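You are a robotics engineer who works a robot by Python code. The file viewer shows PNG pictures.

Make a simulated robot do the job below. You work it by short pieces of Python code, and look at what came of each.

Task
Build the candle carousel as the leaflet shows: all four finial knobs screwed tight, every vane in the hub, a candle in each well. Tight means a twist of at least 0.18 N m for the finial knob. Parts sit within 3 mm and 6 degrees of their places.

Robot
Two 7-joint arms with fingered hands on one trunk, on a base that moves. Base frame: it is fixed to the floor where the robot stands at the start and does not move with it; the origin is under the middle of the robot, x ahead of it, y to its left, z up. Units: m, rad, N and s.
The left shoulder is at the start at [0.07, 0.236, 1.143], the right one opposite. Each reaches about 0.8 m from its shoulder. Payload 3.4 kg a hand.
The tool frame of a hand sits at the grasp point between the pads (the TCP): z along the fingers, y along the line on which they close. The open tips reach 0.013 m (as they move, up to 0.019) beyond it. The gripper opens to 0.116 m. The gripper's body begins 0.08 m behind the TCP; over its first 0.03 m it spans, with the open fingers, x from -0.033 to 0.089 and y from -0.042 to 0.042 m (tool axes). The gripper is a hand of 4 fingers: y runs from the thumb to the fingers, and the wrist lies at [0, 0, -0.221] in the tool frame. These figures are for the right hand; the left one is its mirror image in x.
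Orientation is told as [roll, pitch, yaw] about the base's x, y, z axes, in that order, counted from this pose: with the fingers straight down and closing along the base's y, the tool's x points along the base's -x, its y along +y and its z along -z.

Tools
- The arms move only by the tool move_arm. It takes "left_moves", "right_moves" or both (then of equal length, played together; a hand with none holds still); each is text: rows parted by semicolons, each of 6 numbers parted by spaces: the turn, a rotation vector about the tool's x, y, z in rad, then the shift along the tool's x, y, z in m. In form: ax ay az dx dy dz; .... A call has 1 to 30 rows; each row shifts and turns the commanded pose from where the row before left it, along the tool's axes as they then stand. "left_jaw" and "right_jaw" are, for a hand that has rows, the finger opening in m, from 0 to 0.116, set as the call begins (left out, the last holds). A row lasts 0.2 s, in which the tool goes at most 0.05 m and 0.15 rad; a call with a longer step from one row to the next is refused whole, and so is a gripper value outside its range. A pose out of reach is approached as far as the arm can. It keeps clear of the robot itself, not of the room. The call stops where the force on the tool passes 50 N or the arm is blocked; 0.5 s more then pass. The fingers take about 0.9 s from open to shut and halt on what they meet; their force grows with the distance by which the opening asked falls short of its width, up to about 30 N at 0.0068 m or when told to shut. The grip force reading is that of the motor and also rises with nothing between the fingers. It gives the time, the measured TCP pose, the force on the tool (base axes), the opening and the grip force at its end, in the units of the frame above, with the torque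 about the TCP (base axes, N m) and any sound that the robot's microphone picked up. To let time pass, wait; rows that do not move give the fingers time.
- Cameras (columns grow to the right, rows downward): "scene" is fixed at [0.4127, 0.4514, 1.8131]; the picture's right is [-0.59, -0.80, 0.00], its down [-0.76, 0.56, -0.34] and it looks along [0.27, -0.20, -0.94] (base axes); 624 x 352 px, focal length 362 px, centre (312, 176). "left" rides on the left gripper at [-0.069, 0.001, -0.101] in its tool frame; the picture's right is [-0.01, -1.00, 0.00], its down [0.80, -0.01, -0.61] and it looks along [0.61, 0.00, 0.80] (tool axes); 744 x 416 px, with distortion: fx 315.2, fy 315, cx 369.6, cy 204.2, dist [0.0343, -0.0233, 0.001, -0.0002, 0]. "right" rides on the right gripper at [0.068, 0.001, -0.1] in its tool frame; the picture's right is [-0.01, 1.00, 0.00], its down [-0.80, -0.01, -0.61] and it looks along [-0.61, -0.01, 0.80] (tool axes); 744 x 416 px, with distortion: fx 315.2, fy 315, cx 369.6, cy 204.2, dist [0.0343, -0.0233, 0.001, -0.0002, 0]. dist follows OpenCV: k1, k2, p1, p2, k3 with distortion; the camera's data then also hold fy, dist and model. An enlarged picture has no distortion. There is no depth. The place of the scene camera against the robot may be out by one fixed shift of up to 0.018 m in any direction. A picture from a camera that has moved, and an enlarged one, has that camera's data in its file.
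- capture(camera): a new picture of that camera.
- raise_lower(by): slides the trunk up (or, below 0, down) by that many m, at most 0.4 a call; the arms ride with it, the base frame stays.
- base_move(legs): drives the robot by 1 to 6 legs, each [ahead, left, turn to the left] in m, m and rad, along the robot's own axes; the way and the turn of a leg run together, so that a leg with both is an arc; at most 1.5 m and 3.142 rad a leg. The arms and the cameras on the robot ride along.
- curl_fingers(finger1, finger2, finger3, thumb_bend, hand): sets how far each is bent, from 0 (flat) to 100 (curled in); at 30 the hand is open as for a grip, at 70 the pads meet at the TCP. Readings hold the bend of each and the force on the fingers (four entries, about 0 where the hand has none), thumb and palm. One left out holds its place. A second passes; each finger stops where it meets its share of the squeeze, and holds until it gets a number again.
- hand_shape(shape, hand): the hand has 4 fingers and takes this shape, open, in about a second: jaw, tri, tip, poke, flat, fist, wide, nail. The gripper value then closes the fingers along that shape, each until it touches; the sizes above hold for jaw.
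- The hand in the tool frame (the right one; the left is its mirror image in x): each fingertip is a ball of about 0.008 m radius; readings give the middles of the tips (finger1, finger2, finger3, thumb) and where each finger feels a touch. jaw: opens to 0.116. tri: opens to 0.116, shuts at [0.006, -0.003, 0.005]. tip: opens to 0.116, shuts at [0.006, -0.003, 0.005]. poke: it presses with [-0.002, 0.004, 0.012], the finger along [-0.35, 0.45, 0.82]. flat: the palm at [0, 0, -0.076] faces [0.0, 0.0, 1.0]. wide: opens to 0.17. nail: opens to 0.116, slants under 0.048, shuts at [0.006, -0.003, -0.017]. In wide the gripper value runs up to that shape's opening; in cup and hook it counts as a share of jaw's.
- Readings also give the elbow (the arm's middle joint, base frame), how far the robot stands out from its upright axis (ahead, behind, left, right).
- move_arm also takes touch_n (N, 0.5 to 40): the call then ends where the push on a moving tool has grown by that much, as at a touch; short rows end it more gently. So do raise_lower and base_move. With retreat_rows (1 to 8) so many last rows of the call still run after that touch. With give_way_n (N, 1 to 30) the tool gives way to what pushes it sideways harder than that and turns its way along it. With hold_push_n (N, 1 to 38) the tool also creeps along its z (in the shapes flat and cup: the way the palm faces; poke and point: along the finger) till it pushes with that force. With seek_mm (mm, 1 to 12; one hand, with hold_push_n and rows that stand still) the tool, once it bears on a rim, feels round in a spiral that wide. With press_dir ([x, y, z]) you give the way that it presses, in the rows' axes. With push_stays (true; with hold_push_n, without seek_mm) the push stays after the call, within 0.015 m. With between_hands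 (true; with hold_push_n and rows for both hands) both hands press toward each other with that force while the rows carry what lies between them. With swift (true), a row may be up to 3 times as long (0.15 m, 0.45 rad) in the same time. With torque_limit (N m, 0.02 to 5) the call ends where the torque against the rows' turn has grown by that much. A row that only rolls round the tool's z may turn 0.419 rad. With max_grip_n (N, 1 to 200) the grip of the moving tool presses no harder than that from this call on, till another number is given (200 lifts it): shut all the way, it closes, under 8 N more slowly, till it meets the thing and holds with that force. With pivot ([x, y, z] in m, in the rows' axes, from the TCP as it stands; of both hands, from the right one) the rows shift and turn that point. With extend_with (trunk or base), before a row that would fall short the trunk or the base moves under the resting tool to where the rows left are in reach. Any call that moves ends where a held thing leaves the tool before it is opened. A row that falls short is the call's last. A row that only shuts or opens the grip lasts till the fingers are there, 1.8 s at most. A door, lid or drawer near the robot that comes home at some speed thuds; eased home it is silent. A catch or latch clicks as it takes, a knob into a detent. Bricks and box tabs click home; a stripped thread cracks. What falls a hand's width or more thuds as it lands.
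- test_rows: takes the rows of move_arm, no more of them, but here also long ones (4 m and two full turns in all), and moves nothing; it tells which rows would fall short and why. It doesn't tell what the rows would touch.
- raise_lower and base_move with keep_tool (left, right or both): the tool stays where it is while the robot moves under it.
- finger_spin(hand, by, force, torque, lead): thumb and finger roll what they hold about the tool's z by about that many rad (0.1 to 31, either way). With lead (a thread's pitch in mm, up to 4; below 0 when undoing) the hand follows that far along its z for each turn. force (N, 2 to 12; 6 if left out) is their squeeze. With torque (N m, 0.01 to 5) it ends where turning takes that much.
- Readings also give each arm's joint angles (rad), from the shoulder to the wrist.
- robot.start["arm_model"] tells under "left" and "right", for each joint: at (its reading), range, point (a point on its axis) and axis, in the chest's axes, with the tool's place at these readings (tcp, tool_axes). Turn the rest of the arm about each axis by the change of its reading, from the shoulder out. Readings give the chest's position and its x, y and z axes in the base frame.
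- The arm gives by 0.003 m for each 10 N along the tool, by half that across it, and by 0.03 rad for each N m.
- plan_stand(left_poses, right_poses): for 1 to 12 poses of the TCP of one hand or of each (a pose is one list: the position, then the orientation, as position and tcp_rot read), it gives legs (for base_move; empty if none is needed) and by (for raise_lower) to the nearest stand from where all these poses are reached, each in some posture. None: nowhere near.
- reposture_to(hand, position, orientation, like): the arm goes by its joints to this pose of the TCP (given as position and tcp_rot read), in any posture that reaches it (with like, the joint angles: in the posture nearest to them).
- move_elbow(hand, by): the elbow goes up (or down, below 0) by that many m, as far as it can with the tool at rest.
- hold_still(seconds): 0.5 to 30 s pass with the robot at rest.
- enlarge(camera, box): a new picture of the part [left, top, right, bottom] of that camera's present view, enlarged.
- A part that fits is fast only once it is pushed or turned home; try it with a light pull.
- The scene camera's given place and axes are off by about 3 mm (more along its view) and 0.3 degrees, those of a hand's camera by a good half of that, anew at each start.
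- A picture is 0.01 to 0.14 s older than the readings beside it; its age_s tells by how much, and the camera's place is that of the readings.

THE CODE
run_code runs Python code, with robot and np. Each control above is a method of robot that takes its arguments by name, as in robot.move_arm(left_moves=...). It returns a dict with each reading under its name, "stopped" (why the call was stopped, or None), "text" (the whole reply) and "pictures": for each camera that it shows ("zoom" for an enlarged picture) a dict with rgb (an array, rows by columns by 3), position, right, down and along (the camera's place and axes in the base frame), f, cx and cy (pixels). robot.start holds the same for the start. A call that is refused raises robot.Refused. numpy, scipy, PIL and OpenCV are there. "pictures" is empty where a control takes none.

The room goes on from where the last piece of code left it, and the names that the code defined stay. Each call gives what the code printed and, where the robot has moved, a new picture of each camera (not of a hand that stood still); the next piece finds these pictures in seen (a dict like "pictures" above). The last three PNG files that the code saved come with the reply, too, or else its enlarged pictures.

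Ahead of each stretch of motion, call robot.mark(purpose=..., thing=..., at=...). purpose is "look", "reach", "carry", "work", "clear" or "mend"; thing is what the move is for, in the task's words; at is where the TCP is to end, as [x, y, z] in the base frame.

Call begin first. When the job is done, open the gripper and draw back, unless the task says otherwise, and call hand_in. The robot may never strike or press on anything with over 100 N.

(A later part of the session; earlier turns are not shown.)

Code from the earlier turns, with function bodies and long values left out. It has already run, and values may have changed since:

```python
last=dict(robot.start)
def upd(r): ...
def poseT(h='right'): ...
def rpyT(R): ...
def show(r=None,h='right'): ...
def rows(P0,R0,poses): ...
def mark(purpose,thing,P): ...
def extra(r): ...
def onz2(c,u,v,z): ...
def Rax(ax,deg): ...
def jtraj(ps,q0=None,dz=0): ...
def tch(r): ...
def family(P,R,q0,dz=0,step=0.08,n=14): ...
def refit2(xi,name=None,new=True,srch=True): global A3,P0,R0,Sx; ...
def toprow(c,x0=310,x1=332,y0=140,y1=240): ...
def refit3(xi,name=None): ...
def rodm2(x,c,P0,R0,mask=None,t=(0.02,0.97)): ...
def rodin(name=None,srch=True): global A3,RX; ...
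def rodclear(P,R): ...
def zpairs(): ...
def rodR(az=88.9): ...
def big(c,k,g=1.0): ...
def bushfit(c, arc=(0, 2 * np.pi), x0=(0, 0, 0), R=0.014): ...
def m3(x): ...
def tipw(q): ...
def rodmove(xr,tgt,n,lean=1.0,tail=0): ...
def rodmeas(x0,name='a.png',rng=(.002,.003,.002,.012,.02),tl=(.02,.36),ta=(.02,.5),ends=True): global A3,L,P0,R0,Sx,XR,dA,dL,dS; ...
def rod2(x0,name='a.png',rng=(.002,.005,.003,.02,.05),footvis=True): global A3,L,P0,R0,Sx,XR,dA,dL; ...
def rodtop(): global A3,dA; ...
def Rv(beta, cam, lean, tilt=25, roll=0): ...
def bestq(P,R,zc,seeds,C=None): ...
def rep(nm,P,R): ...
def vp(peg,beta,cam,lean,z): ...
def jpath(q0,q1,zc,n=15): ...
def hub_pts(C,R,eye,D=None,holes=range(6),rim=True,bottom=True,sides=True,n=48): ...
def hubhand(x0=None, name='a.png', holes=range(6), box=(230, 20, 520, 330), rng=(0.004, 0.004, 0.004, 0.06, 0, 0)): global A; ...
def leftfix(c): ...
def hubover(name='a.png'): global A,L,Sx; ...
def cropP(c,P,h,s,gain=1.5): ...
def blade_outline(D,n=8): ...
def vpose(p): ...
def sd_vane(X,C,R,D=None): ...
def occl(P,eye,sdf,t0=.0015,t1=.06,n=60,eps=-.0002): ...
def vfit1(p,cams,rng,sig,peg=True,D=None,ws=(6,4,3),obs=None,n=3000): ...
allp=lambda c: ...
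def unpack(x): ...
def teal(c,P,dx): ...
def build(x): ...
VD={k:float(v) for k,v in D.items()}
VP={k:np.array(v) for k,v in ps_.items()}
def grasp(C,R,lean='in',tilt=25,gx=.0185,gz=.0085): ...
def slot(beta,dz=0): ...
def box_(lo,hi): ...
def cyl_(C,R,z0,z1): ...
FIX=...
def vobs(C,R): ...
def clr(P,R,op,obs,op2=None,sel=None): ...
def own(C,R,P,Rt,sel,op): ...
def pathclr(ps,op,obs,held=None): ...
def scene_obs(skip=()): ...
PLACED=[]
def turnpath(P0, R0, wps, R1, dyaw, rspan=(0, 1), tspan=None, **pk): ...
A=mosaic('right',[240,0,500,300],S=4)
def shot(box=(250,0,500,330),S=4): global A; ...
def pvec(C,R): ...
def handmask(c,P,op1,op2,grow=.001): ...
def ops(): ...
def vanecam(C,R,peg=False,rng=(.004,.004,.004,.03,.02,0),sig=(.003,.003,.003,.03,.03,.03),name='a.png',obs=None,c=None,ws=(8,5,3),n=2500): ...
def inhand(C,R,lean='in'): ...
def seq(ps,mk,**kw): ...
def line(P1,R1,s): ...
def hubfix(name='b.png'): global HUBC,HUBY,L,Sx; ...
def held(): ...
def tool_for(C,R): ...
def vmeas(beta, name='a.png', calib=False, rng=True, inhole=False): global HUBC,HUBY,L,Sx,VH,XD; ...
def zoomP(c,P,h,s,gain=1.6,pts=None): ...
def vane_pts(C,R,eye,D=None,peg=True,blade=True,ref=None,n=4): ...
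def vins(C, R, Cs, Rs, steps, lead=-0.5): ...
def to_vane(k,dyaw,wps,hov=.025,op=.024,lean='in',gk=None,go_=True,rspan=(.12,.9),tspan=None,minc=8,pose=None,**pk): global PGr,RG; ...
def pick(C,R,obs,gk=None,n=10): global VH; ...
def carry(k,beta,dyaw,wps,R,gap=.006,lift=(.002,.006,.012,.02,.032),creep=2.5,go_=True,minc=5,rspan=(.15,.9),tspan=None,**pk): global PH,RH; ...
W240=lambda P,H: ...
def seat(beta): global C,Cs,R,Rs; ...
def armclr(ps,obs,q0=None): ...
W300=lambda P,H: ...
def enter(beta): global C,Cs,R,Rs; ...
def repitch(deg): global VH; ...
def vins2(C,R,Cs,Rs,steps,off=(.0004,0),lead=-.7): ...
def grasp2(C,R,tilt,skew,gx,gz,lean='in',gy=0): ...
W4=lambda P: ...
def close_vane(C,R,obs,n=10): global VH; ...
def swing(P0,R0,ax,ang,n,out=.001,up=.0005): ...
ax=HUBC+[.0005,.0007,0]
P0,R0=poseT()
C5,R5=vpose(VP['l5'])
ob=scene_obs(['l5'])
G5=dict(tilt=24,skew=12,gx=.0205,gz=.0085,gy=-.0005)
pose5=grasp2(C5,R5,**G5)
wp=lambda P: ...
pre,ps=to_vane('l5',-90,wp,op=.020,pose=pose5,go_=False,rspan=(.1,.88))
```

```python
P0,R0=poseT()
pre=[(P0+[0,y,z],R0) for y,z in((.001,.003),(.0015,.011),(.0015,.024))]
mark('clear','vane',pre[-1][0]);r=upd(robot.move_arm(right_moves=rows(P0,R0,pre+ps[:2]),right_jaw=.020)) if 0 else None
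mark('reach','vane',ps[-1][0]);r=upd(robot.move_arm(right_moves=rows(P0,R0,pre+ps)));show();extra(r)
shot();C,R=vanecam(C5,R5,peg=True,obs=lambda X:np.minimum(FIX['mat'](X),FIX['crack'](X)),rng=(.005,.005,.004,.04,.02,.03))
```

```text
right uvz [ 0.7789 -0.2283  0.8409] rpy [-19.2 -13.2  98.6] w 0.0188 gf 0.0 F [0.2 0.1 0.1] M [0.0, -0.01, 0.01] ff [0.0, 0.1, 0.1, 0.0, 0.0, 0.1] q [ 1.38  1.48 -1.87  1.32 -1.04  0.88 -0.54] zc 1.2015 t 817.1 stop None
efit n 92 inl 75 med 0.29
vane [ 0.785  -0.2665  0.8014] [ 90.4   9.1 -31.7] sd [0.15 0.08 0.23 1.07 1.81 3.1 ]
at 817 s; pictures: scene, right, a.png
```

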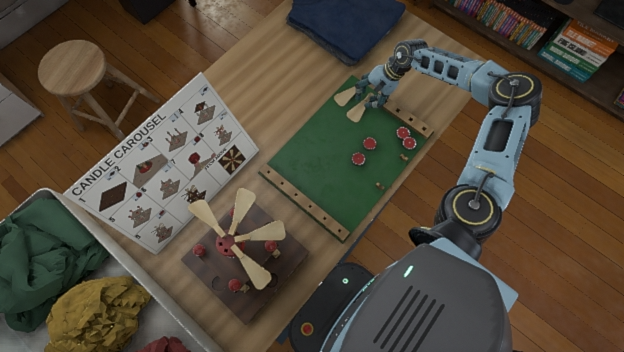

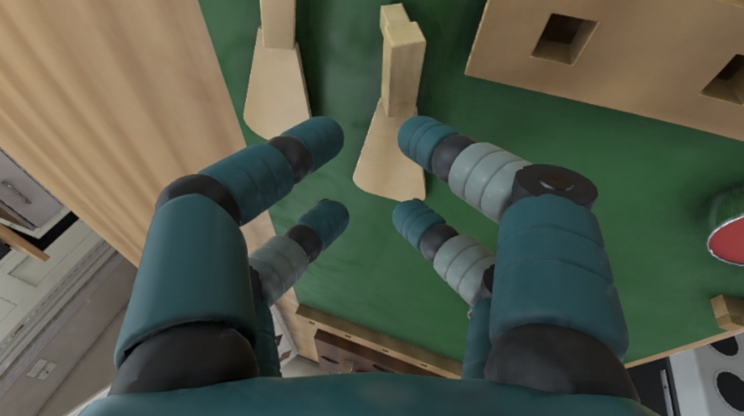

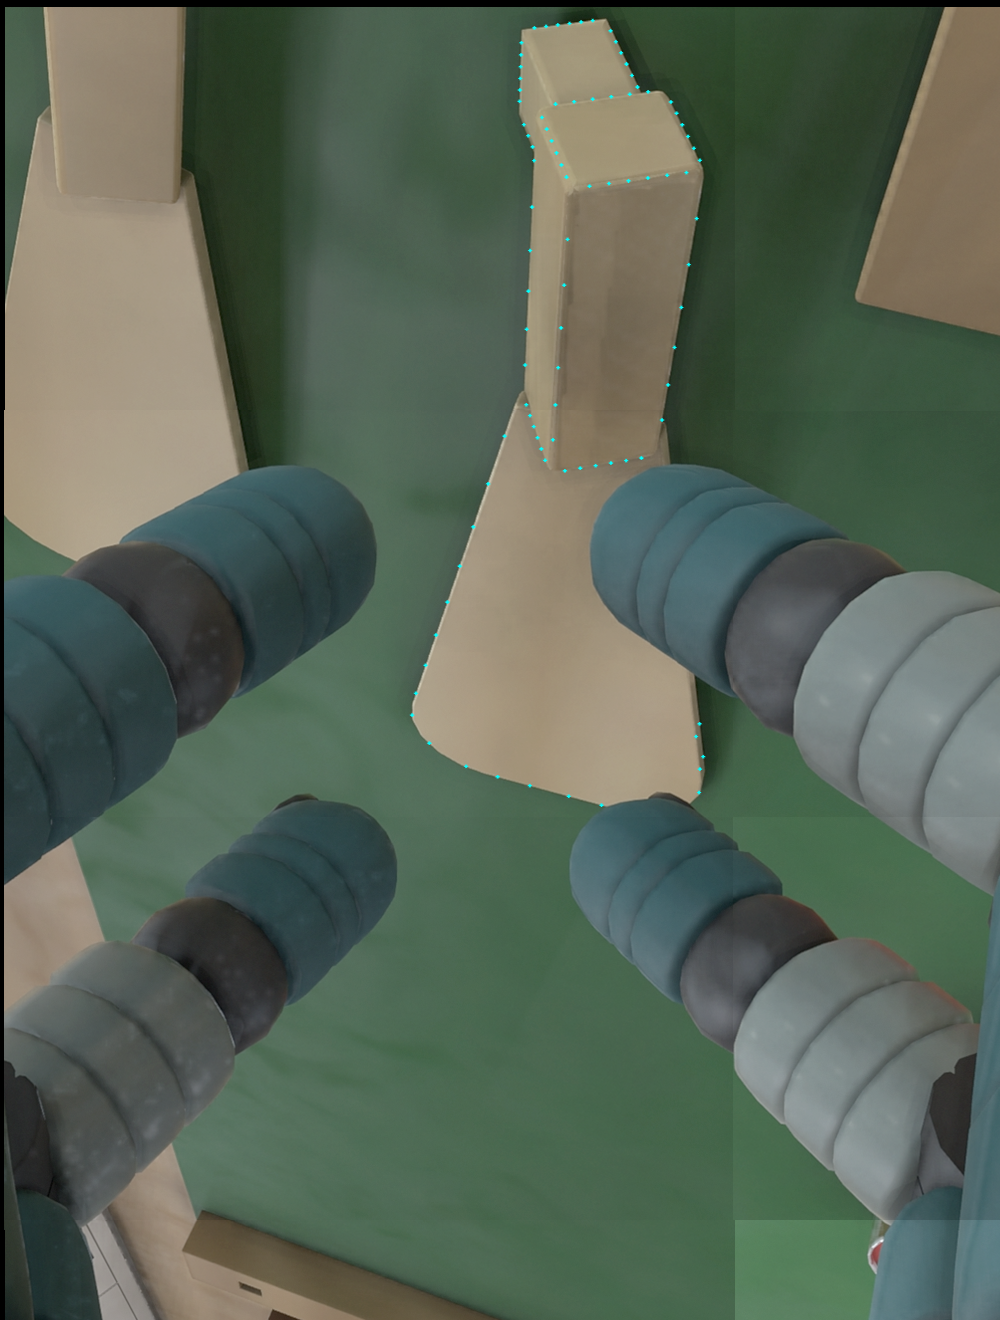

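```python
try:
    print(onz2(A,(857,298),.805-.0008),onz2(A,(943,10),.805-.0008),onz2(A,(998,333),.805-.0008))
except Exception as e: print(e)
print(FIX['crack'].__closure__ and [c.cell_contents for c in FIX['crack'].__closure__])
Pg,Rg=grasp2(C,R,**G5);P0,R0=poseT()
ob={'v':vobs(C,R),'crack':FIX['crack'],'l6':vobs(*vpose(VP['l6'])),'mat':FIX['mat']}
for k in(0,.2,.4,.5,.6,.7,.8,.9,1):
    print(k,clr(P0+(Pg-P0)*k,Rg,.019,ob))
```

```text
onz2() missing 1 required positional argument: 'z'
[array([ 0.757, -0.259,  0.805]), array([ 0.557, -0.294,  0.78 ])]
0 {'v': 13.0, 'crack': 19.3, 'mat': 28.3, 'l6': 32.4}
0.2 {'v': 9.0, 'crack': 15.8, 'mat': 22.9, 'l6': 28.4}
0.4 {'v': 5.2, 'crack': 12.2, 'mat': 17.5, 'l6': 24.9}
0.5 {'v': 3.1, 'crack': 10.2, 'mat': 14.8, 'l6': 23.4}
0.6 {'v': 1.4, 'crack': 8.2, 'mat': 12.1, 'l6': 22.1}
0.7 {'v': 0.1, 'crack': 6.2, 'mat': 9.4, 'l6': 21.0}
0.8 {'v': -0.3, 'crack': 4.6, 'mat': 6.7, 'l6': 20.1}
0.9 {'v': 0.2, 'crack': 3.0, 'mat': 4.0, 'l6': 19.5}
1 {'mat': 1.3, 'v': 1.5, 'crack': 1.7, 'l6': 19.3}
at 817 s; pictures: none, as the robot has not moved
```

```python
print(onz2(A,857,298,.805-.0012),onz2(A,943,10,.805-.0012),onz2(A,998,333,.805-.0012))
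up=R@Rax([1,0,0],12)@[0,0,1];up=np.r_[up[0],0,up[2]];up/=up[2];print(up)
ps=[(Pg+up*h*f+np.array([0,0,1])*h*(1-f)+(P0-Pg)*[1,1,0]*g,Rg) for h,f,g in((.023,.2,.6),(.017,.6,.2),(.010,.9,0),(.0045,1,0),(.001,1,0),(0,1,0))]
for P_,R_ in ps: print(P_,clr(P_,R_,.019,ob))
```

```text
[ 0.7586 -0.2596  0.8038] [ 0.7591 -0.2831  0.8038] [ 0.7457 -0.2594  0.8038]
[-0.3636  0.      1.    ]
[ 0.7777 -0.227   0.8375] {'v': 11.5, 'crack': 15.2, 'mat': 24.3, 'l6': 30.7}
[ 0.7746 -0.2276  0.8315] {'v': 8.7, 'crack': 10.8, 'mat': 18.3, 'l6': 28.7}
[ 0.7745 -0.2279  0.8245] {'v': 4.6, 'crack': 6.3, 'mat': 11.3, 'l6': 25.3}
[ 0.7761 -0.2279  0.819 ] {'v': 1.9, 'crack': 3.6, 'mat': 5.8, 'l6': 21.9}
[ 0.7774 -0.2279  0.8155] {'v': 1.3, 'crack': 2.1, 'mat': 2.3, 'l6': 19.8}
[ 0.7778 -0.2279  0.8145] {'mat': 1.3, 'v': 1.5, 'crack': 1.7, 'l6': 19.3}
at 817 s; pictures: none, as the robot has not moved
```

```python
G5['gx']=.021;G5['gz']=.0088
Pg,Rg=grasp2(C,R,**G5)
ps=[(Pg+up*h*f+np.array([0,0,1])*h*(1-f)+(P0-Pg)*[1,1,0]*g,Rg) for h,f,g in((.023,.2,.6),(.017,.6,.2),(.010,.9,0),(.0045,1,0),(.001,1,0),(0,1,0))]
seq(ps,('reach','vane'))
obs5=lambda X:np.minimum(FIX['mat'](X),FIX['crack'](X))
shot();C,R=vanecam(C,R,peg=True,obs=obs5,rng=(.003,.003,.003,.02,.01,0));inhand(C,R)
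```

```text
right uvz [ 0.7752 -0.2295  0.8147] rpy [-20.2 -13.5  98.4] w 0.0188 gf 0.1 F [ 0.2  0.6 -0.6] M [-0.05, 0.02, -0.01] ff [0.1, 0.0, 0.0, 0.0, 0.0, 0.1] q [ 1.3   1.44 -1.89  1.27 -0.94  0.8  -0.62] zc 1.2015 t 818.7 stop None
efit n 90 inl 67 med 0.34
vane [ 0.7843 -0.2668  0.8012] [ 90.5   9.2 -31.6] sd [0.16 0.05 0.2  1.19 1.66 2.95]
pinch point in vane mm [20.09 -0.9   9.43] pinch axis [0.003 0.979 0.202] tilt 24.0
at 819 s; pictures: scene, right, a.png
```

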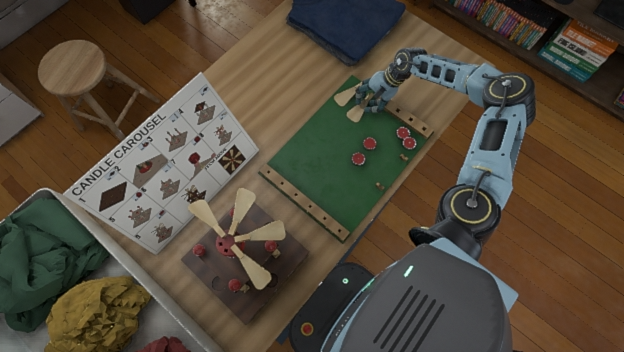

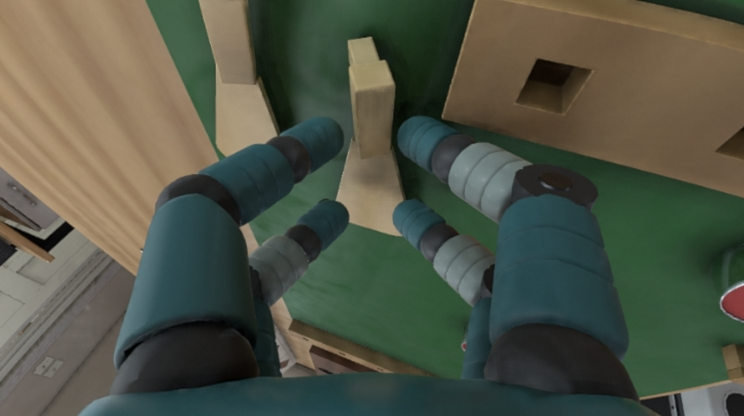

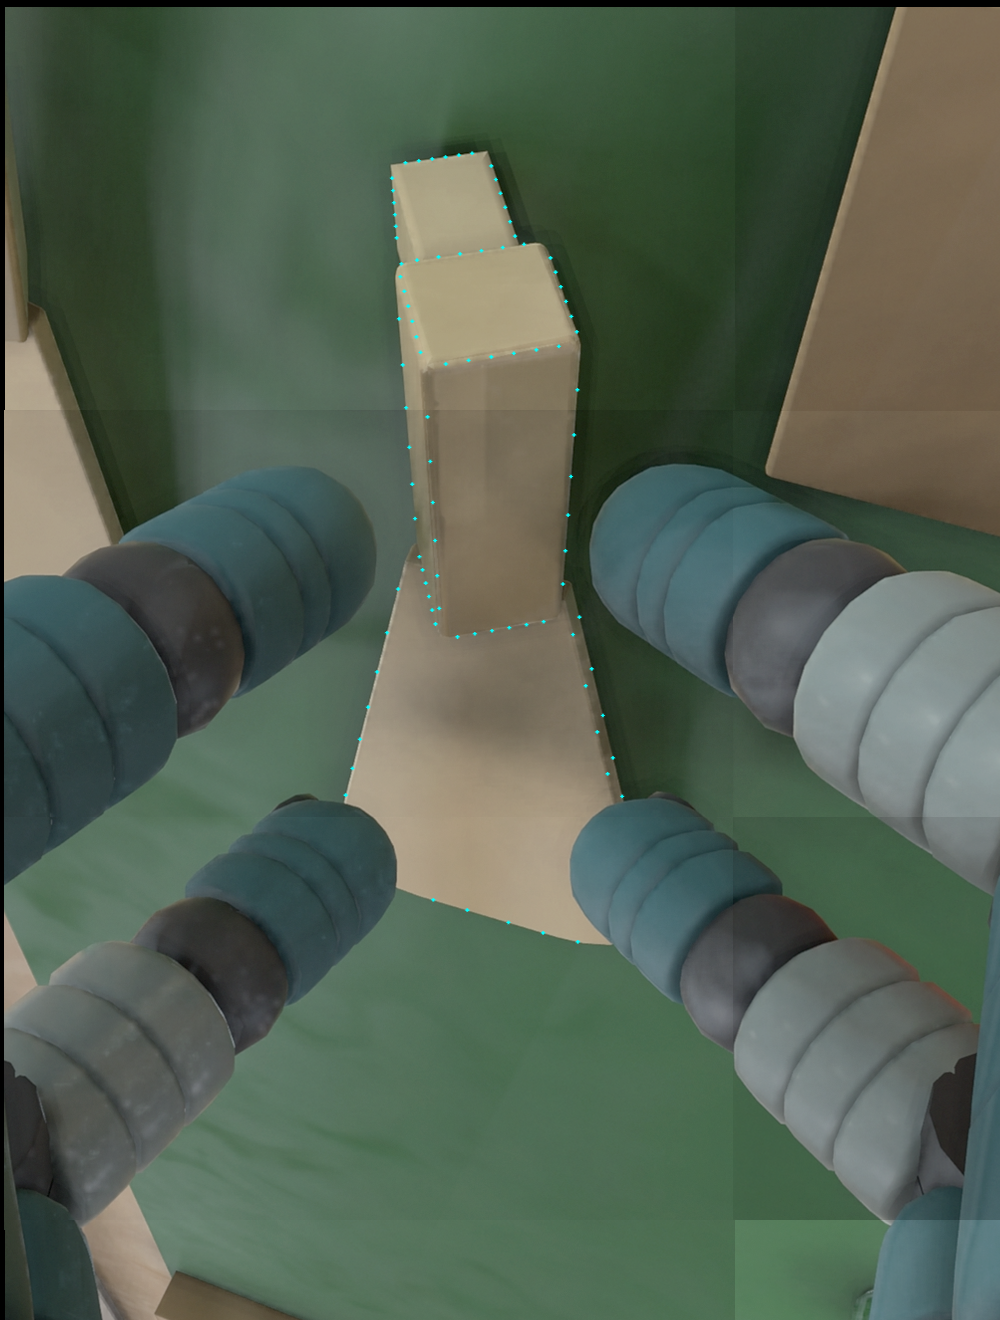

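```python
print(VD)
P0,R0=poseT();ob={'v':vobs(C,R),'crack':box_ if 0 else FIX['crack'],'mat':FIX['mat']}
print(clr(P0,R0,.019,ob));print(clr(P0-R[:,2]*.0012+R[:,0]*.0005,R0,.019,ob),clr(P0-R[:,2]*.0012+R[:,0]*.0005,R0,.008,ob))
print(last['right_fingertips'])
```

```text
{'xi': -0.00499979630009964, 'xo': 0.028112116110742155, 'wr': 0.006, 'h': 0.012, 'ph': 0.004, 'pl': 0.0128, 'x0': 0.02728224286443604, 'x1': 0.10489388167994329, 'w0': 0.00828391919395795, 'w1': 0.02606864662670838, 'cr': 0.012088217986469668, 'th': 0.0022484350212830617, 'pit': 0.5286996320507698, 'zc': 0.006, 'ch': 0.0012}
{'v': 1.2, 'crack': 1.4, 'mat': 2.0}
{'mat': 0.9, 'v': 1.1, 'crack': 1.3} {'v': -4.3, 'crack': 2.3, 'mat': 2.7}
[[0.0192, 0.0177, 0.0052], [-0.0188, 0.0172, 0.0033], [-0.0194, -0.0176, 0.0037], [0.0192, -0.0175, 0.0056]]
at 819 s; pictures: none, as the robot has not moved
```

```python
P0,R0=poseT();P1=P0-R[:,2]*.0014+R[:,0]*.0004
seq([(P0+(P1-P0)*.7,R0),(P1,R0)],('reach','vane'))
shot();C,R=vanecam(C,R,peg=True,obs=obs5,rng=(.002,.002,.002,.01,.01,0),name=None);inhand(C,R)
P0,R0=poseT();G=R.T@(P0+R0@[.019,.0011,.0045]-C)
assert .0068<G[2]<.009 and abs(G[1])<.0025
C,R=close_vane(C,R,obs5,n=12)
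```

```text
right uvz [ 0.7765 -0.228   0.8139] rpy [-20.2 -13.5  98.4] w 0.0188 gf 0.1 F [-0.3 -0.5 -0.1] M [0.0, -0.02, 0.01] ff [0.0, 0.0, 0.1, 0.0, 0.1, 0.0] q [ 1.3   1.44 -1.89  1.27 -0.94  0.8  -0.62] zc 1.2015 t 819.2 stop None
efit n 89 inl 66 med 0.3
vane [ 0.7846 -0.266   0.801 ] [ 90.4   9.2 -31.7] sd [0.14 0.04 0.18 1.19 1.59 2.9 ]
pinch point in vane mm [20.49 -0.71  8.75] pinch axis [0.003 0.98  0.201] tilt 24.0
right uvz [ 0.7765 -0.2279  0.8138] rpy [-20.2 -13.5  98.4] w 0.0044 gf 11.9 F [0.6 0.6 0.8] M [-0.02, -0.04, 0.0] ff [10.9, 0.0, 0.1, 0.1, 11.2, 0.0] q [ 1.3   1.44 -1.89  1.27 -0.94  0.8  -0.62] zc 1.2015 t 820.8 stop None
  >> right_mean force: [-0.02, 0.0, 0.25]
  >> right_touch: [[0.0183, 0.0069, 0.0039], -, -, [0.0189, -0.0051, 0.0052]]
efit n 75 inl 52 med 0.29
vane [ 0.7832 -0.2661  0.8015] [ 90.    9.5 -27.1] sd [0.16 0.04 0.21 1.11 2.93 2.97]
pinch point in vane mm [20.65 -0.86  8.  ] pinch axis [-0.002  0.993  0.121] tilt 24.5
at 821 s; pictures: scene, right, a.png
```

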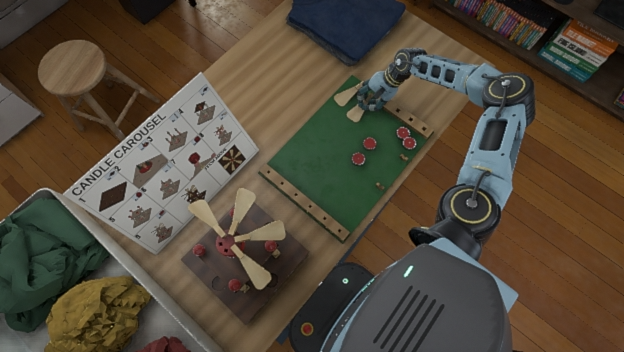

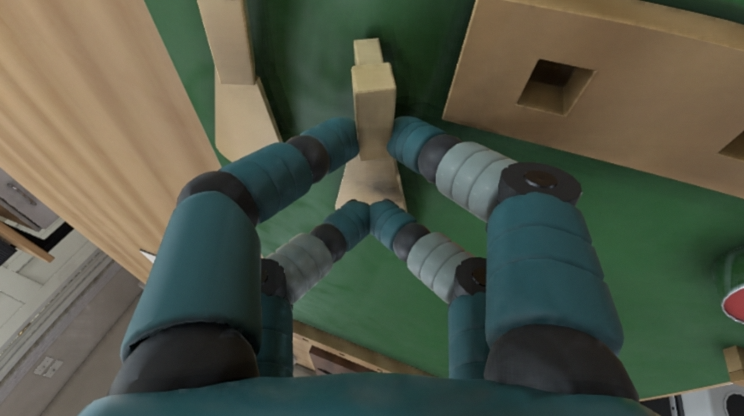

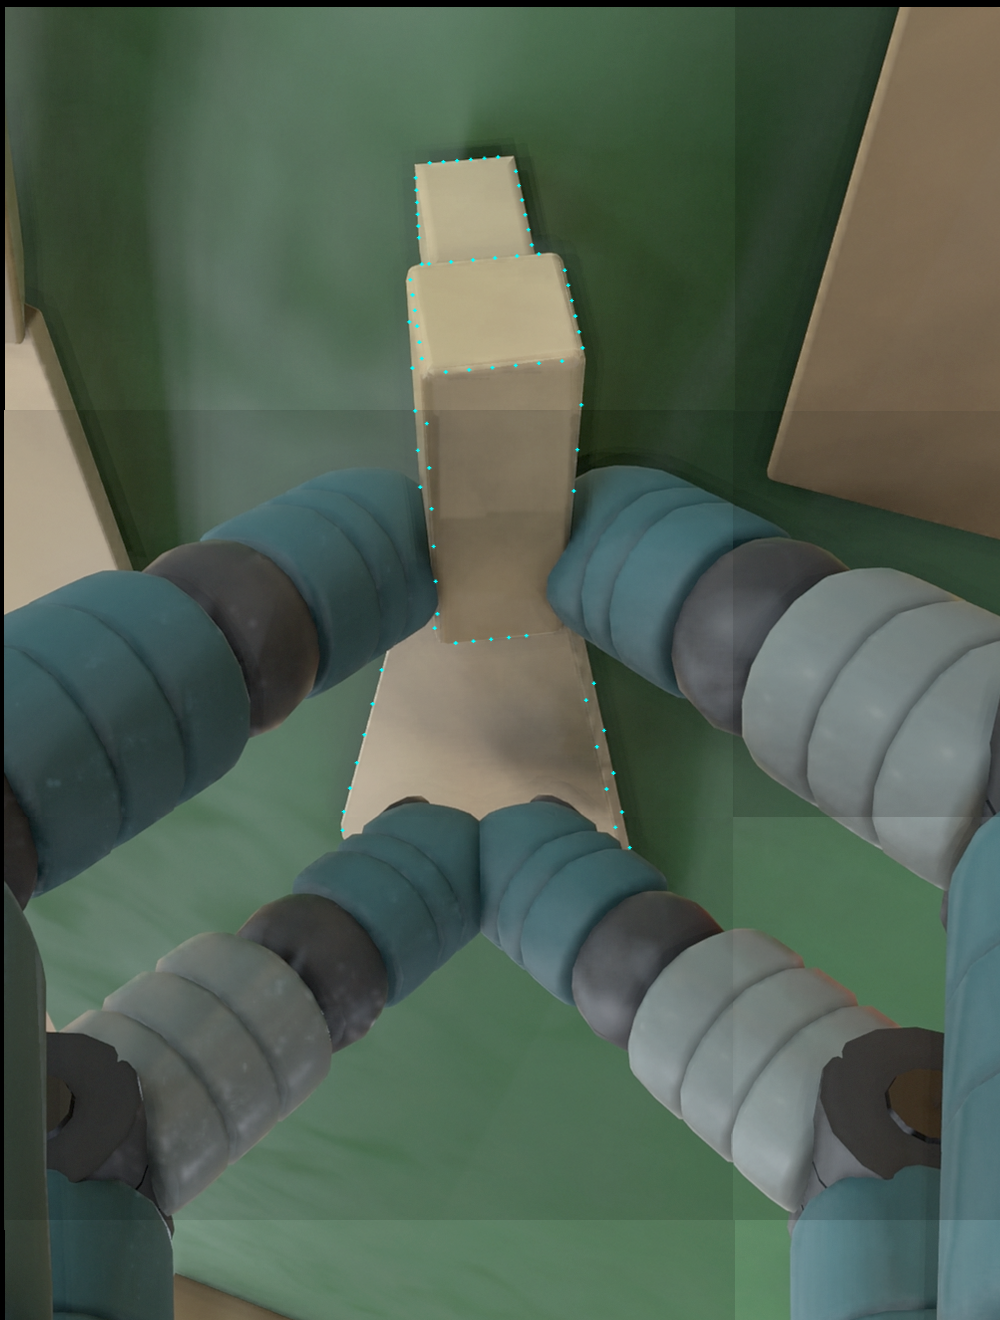

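```python
hubfix()
P0,R0=poseT();Gp=P0+R0@[.019,.0011,.0045]
y=R.T@R0[:,1];Q_=Rax(R[:,0],.6*np.degrees(np.arcsin(y[2])));C2,R2=Gp+Q_@(C-Gp),Q_@R
VH=inhand(C2,R2)
wp=lambda P,H:[np.r_[P[0]-.005,P[1]+.03,.93],np.r_[.745,.03,H[2]+.025],np.r_[H[0],H[1]-.002,H[2]+.035]]
pre,ps=carry('l5',120,25,wp,np.eye(3),go_=False,rspan=(.1,.8),creep=2)
print(pathclr(pre,.008,scene_obs(['l5']),held()))
print(np.array(jtraj(pre+ps))[::3].round(2));print(armclr(pre+ps,scene_obs()))
```

```text
efit n 127 inl 90 med 0.65
hub [0.7382 0.3582 1.0124] -6.56
pinch point in vane mm [20.65 -0.86  8.  ] pinch axis [-0.002  0.999  0.048] tilt 24.5
24 [('crack', 27.9, 'crack', 32.0), ('crack', 37.4, 'crack', 37.6), ('crack', 54.0, 'crack', 50.3), ('crack', 77.8, 'crack', 71.1), ('crack', 108.5, 'crack', 98.1), ('c3', 138.7, 'crack', 130.8), ('c3', 152.3, 'c4', 152.1), ('c3', 171.6, 'c3', 169.7), ('c4', 193.2, 'c3', 191.1), ('c4', 214.7, 'v300', 194.5), ('v300', 202.8, 'v300', 161.5), ('v300', 169.4, 'v300', 128.6), ('v300', 134.9, 'v300', 95.6), ('v300', 103.6, 'v300', 70.2), ('v240', 80.8, 'v240', 45.6), ('v240', 57.3, 'v240', 39.5), ('v240', 48.0, 'v240', 36.2), ('v240', 40.4, 'v180', 37.2), ('v300', 38.8, 'v300', 29.6), ('v0', 39.7, 'v300', 25.7), ('v180', 33.3, 'v180', 19.1), ('v180', 27.0, 'v180', 7.9), ('v180', 22.3, 'v180', 6.1), ('v180', 20.7, 'hub', 5.4)]
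every row is in reach
[('crack', 4.3, 'mat', -0.4), ('crack', 6.8, 'mat', 3.6), ('crack', 11.1, 'mat', 9.6), ('crack', 17.2, 'mat', 17.6), ('crack', 24.9, 'mat', 29.6)]
[[ 1.31  1.44 -1.89  1.27 -0.95  0.8  -0.61  0.  ]
 [ 1.35  1.47 -1.87  1.31 -1.    0.84 -0.56  0.  ]
 [ 1.4   1.53 -1.84  1.39 -1.08  0.9  -0.49  0.  ]
 [ 1.51  1.64 -1.74  1.61 -1.25  1.06 -0.27  0.  ]
 [ 1.61  1.62 -1.6   1.86 -1.28  1.31  0.02  0.  ]
 [ 1.7   1.43 -1.51  1.99 -1.18  1.48  0.32  0.  ]
 [ 1.73  1.1  -1.49  2.   -1.11  1.46  0.6   0.  ]
 [ 1.73  0.69 -1.5   1.84 -1.06  1.41  0.76  0.  ]
 [ 1.74  0.33 -1.52  1.63 -1.07  1.33  0.89  0.  ]
 [ 1.7   0.21 -1.56  1.56 -1.12  1.27  0.9   0.  ]]
((158, 'crack'), 0.5)
at 821 s; pictures: scene, b.png
```

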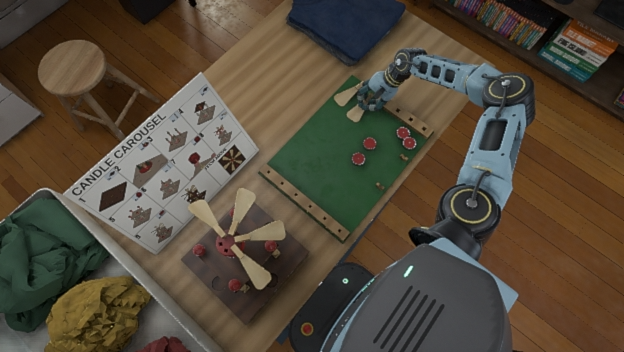

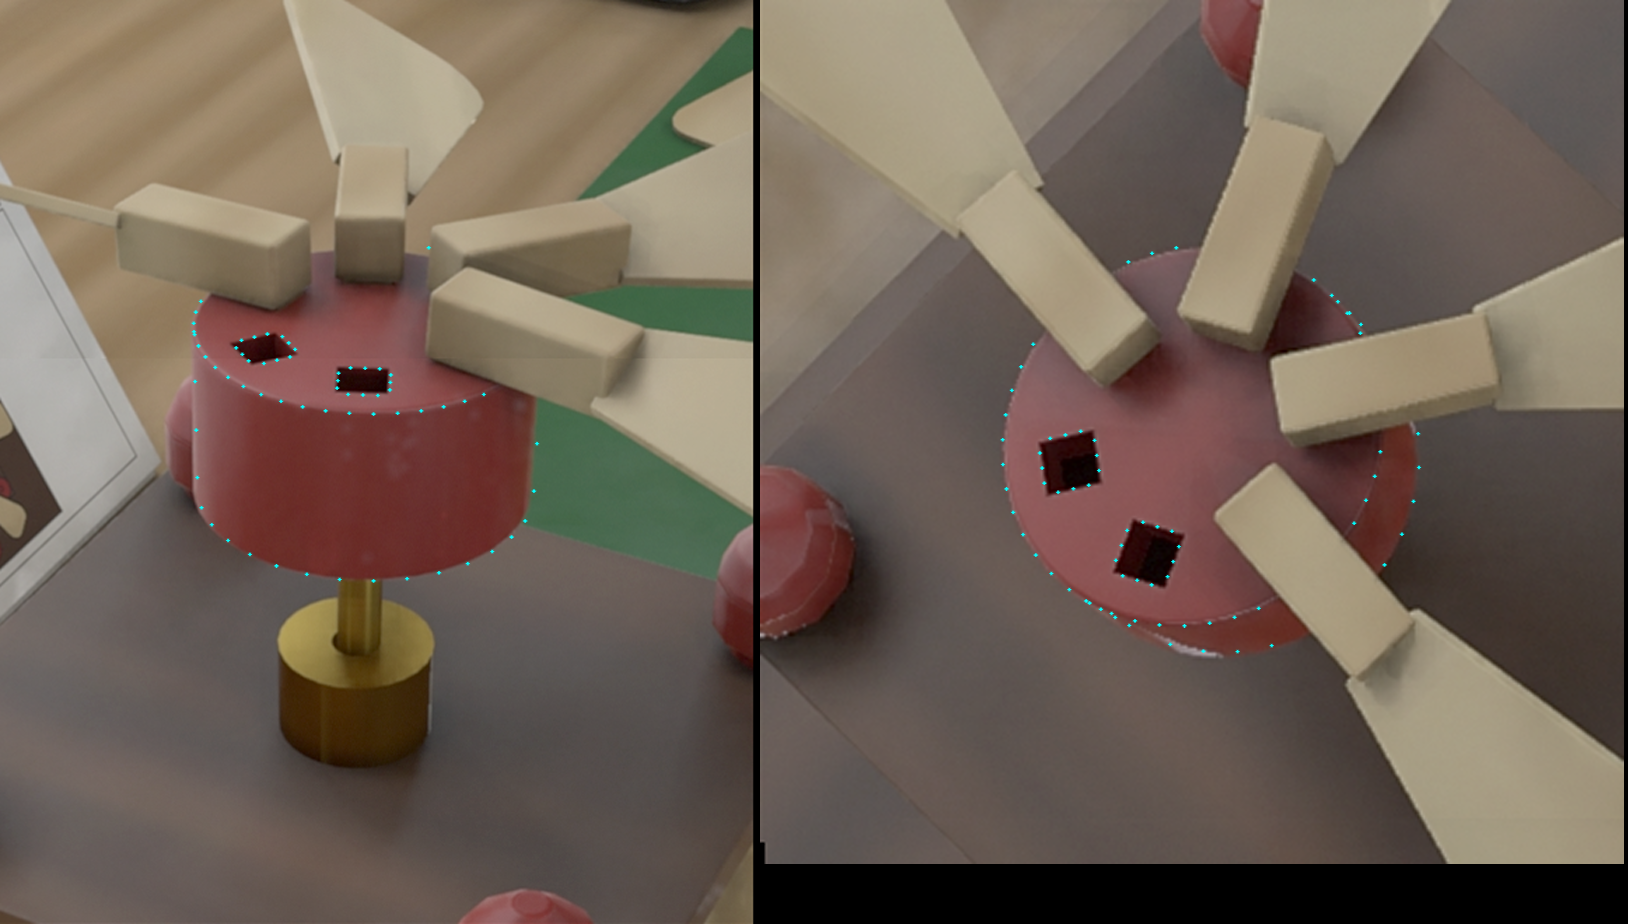

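```python
carry('l5',120,25,wp,np.eye(3),rspan=(.1,.8),creep=2,minc=4,gap=.006)
C,R,Cs,Rs=vmeas(120,name='a.png')
```

```text
24 [('crack', 27.9, 'crack', 32.0), ('crack', 37.4, 'crack', 37.6), ('crack', 54.0, 'crack', 50.3), ('crack', 77.8, 'crack', 71.1), ('crack', 108.5, 'crack', 98.1), ('c3', 138.7, 'crack', 130.8), ('c3', 152.3, 'c4', 152.1), ('c3', 171.6, 'c3', 169.7), ('c4', 193.2, 'c3', 191.1), ('c4', 214.7, 'v300', 194.5), ('v300', 202.8, 'v300', 161.5), ('v300', 169.4, 'v300', 128.6), ('v300', 134.9, 'v300', 95.6), ('v300', 103.6, 'v300', 70.2), ('v240', 80.8, 'v240', 45.6), ('v240', 57.3, 'v240', 39.5), ('v240', 48.0, 'v240', 36.2), ('v240', 40.4, 'v180', 37.2), ('v300', 38.8, 'v300', 29.6), ('v0', 39.7, 'v300', 25.7), ('v180', 33.3, 'v180', 19.1), ('v180', 27.0, 'v180', 7.9), ('v180', 22.3, 'v180', 6.1), ('v180', 20.7, 'hub', 5.4)]
every row is in reach
right uvz [0.7188 0.4073 1.0527] rpy [  3.  -26.8 112.2] w 0.0045 gf 11.1 F [-0.1 -0.1 -1. ] M [-0.01, 0.01, 0.02] ff [11.2, 0.0, 0.0, 0.0, 11.2, 0.0] q [ 1.7   0.23 -1.56  1.59 -1.13  1.26  0.91] zc 1.2012 t 827.9 stop None
  >> right_touch: [[0.0189, 0.0068, 0.0037], -, -, [0.0191, -0.0051, 0.0042]]
efit n 62 inl 41 med 0.68
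vane [0.7311 0.3765 1.0316] [113.   -1.3   2.3] sd [0.14 0.03 0.16 1.13 2.4  3.15]
efit n 169 inl 111 med 0.57
pinch point in vane mm [20.42 -0.48  8.4 ] pinch axis [-0.011  1.     0.005] tilt 25.5
peg end - hole (radial, tangential, up) mm [-0.8   0.6   7.11] turn deg [ 2.59 -1.34 -0.96] hub yaw -6.05 hub tilt [ 0.13 -0.22] dx [-0.2 -2.   0.7]
at 828 s; pictures: scene, right
```

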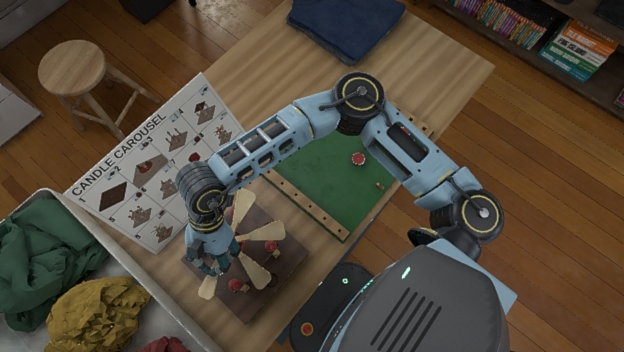

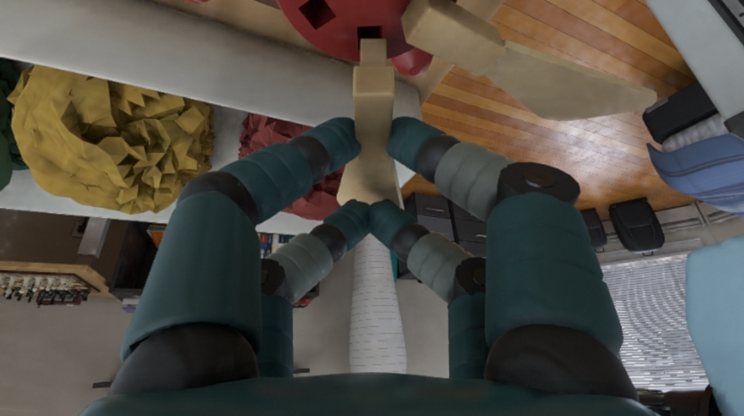

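View /workdir/runs/start0/a.png

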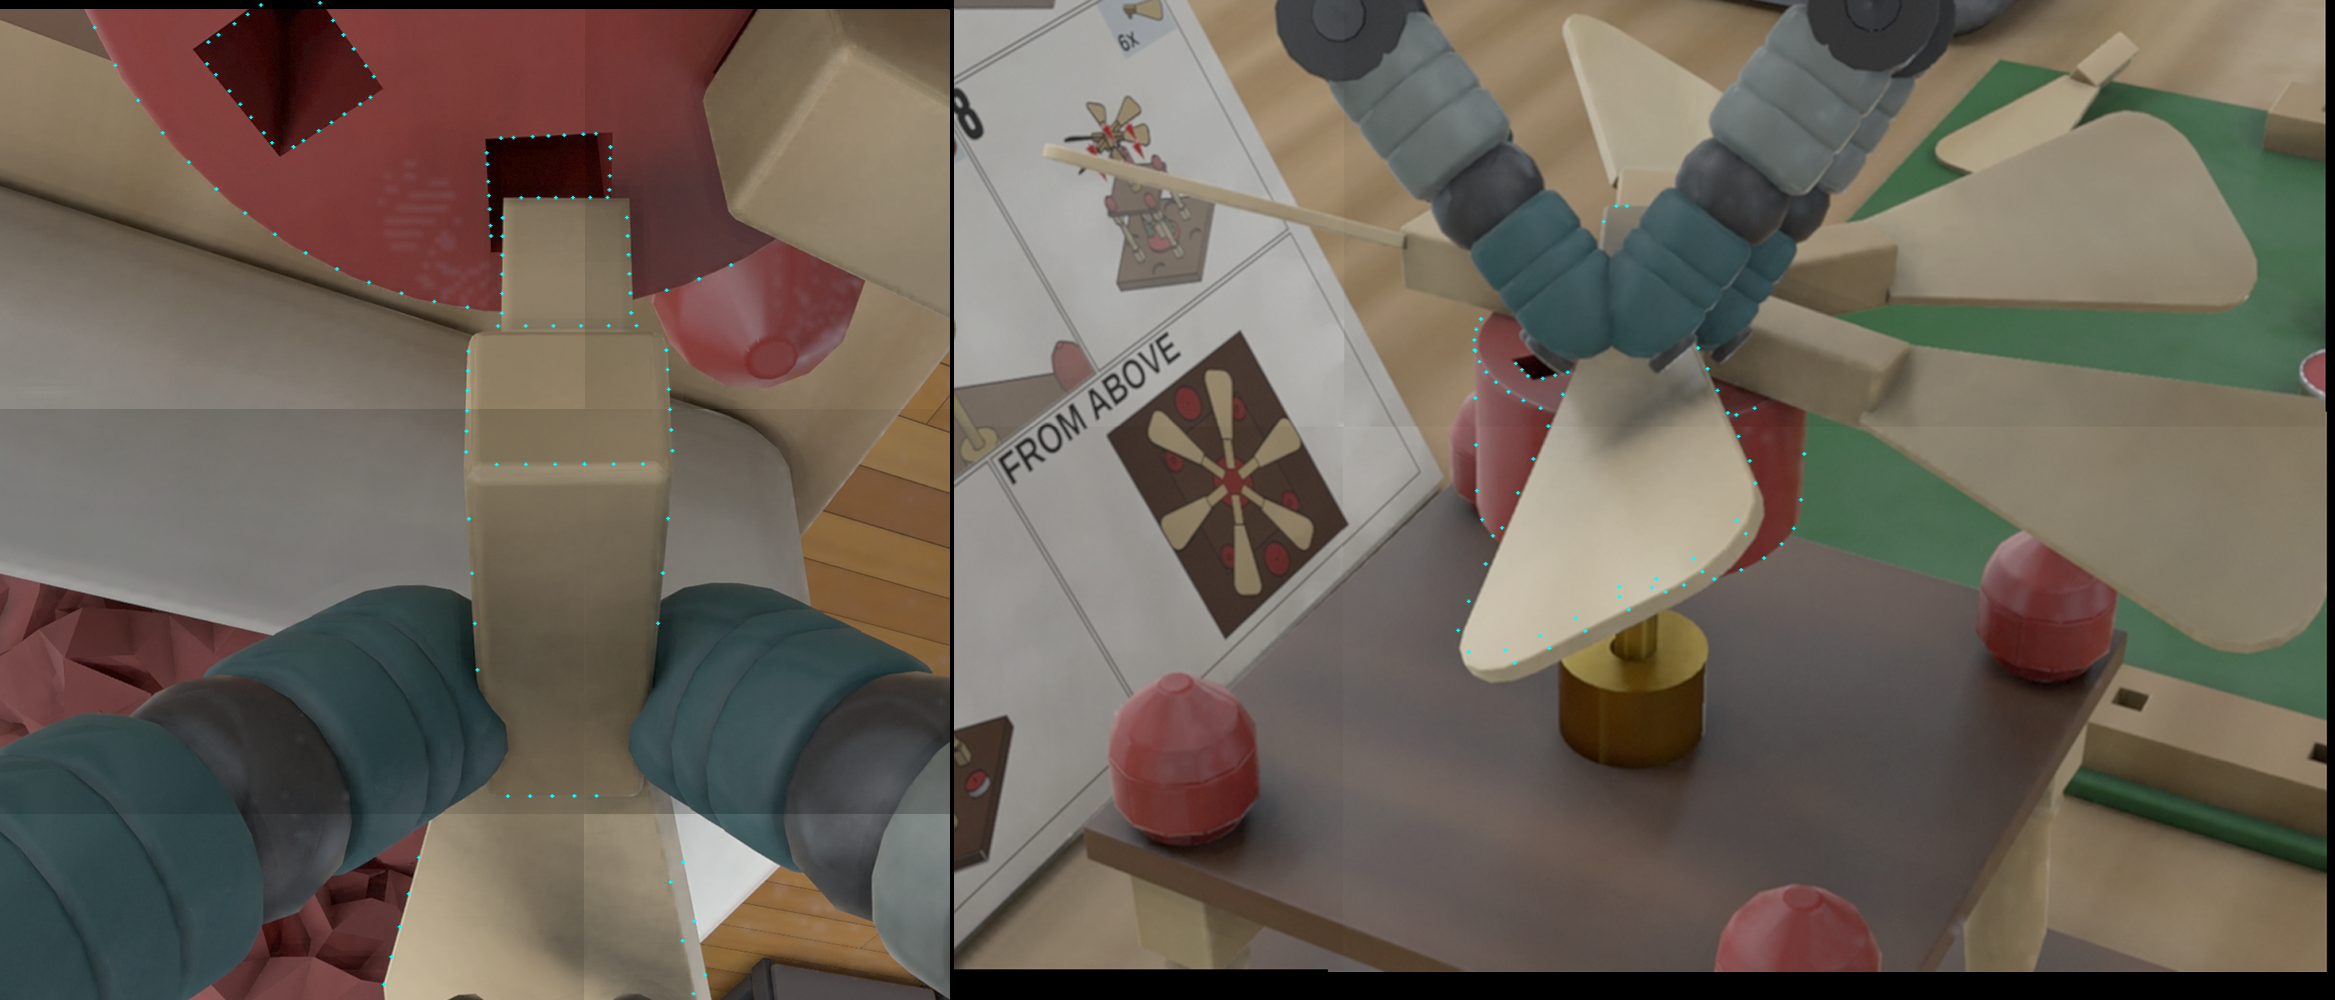

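```python
P0,R0=poseT();Gp=P0+R0@[.019,.0011,.0045]
dxA=A['dx'];print(dxA)
A2=dict(A);A2['dx']=None
Cb,Rb=P0+R0@VH[0],R0@VH[1]
for dp in(0,1.5,3):
    Q_=Rax(Rb[:,1],dp);Cx,Rx=vanecam(Gp+Q_@(Cb-Gp),Q_@Rb,peg=True,c=A2,rng=(.0012,.0012,.0012,.015,.02,.03),name='b.png',ws=(6,4,3),n=1500);inhand(Cx,Rx)
```

```text
[-0.0002 -0.002   0.0007  0.      0.      0.    ]
efit n 64 inl 51 med 0.42
vane [0.7313 0.3762 1.0324] [113.2   0.2   3. ] sd [0.15 0.03 0.18 0.84 2.78 2.81]
pinch point in vane mm [20.55 -0.49  8.12] pinch axis [-0.008  1.    -0.006] tilt 27.1
efit n 69 inl 59 med 0.57
vane [0.7314 0.3761 1.0328] [113.2   1.1   2.8] sd [0.13 0.02 0.14 1.17 2.46 2.98]
pinch point in vane mm [20.57 -0.47  8.05] pinch axis [-0.009  1.    -0.003] tilt 27.9
efit n 66 inl 52 med 0.27
vane [0.7315 0.3757 1.0332] [113.2   0.7   2.8] sd [0.15 0.02 0.17 1.07 2.69 2.58]
pinch point in vane mm [20.97 -0.49  7.5 ] pinch axis [-0.008  1.    -0.004] tilt 27.6
at 828 s; pictures: b.png
```

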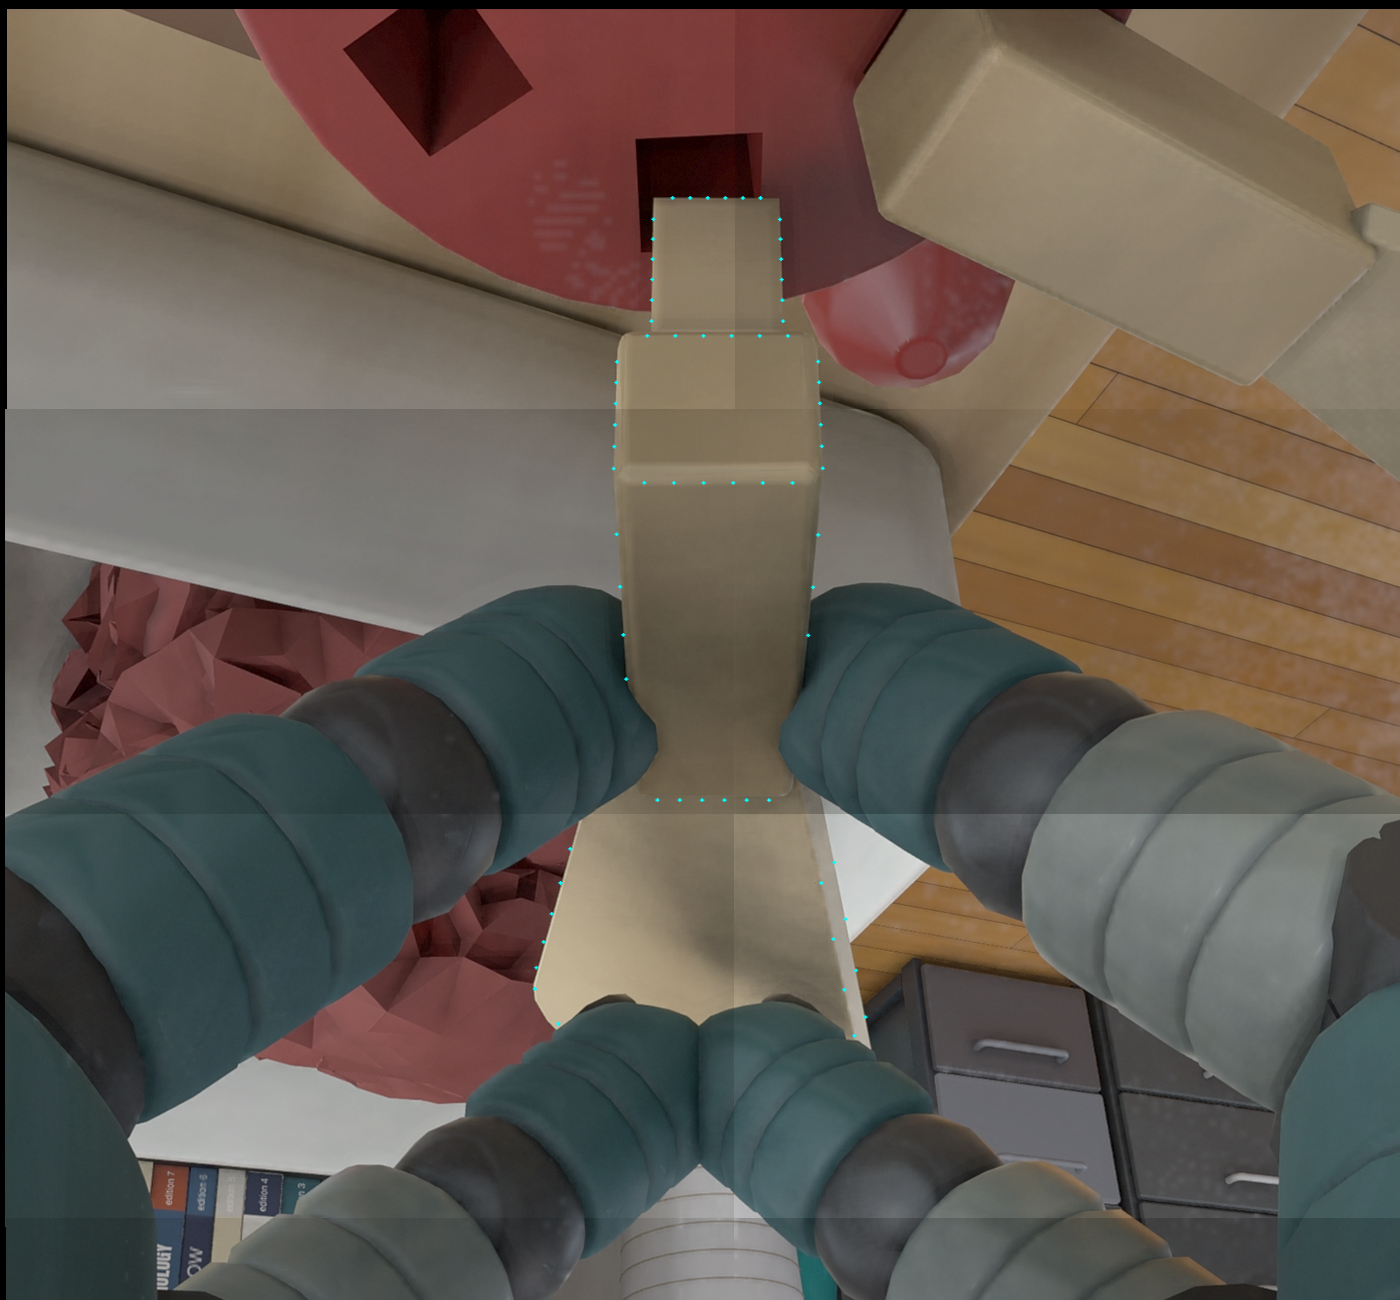

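```python
VH=inhand(Cx+Rx@[.0002,0,-.0003],Rx)
C,R,Cs,Rs=vmeas(120,name='a.png',rng=False)
```

```text
pinch point in vane mm [20.77 -0.49  7.8 ] pinch axis [-0.008  1.    -0.004] tilt 27.6
efit n 68 inl 55 med 0.52
vane [0.7314 0.376  1.0329] [113.2   1.1   2.8] sd [0.14 0.02 0.15 1.17 2.61 2.89]
efit n 183 inl 136 med 0.45
pinch point in vane mm [20.66 -0.47  7.93] pinch axis [-0.008  1.    -0.004] tilt 27.9
peg end - hole (radial, tangential, up) mm [-2.    0.71  8.61] turn deg [ 3.05  1.08 -0.91] hub yaw -5.91 hub tilt [ 0.16 -0.11] dx [-0.2 -2.1  0.9]
at 828 s; pictures: none, as the robot has not moved
```

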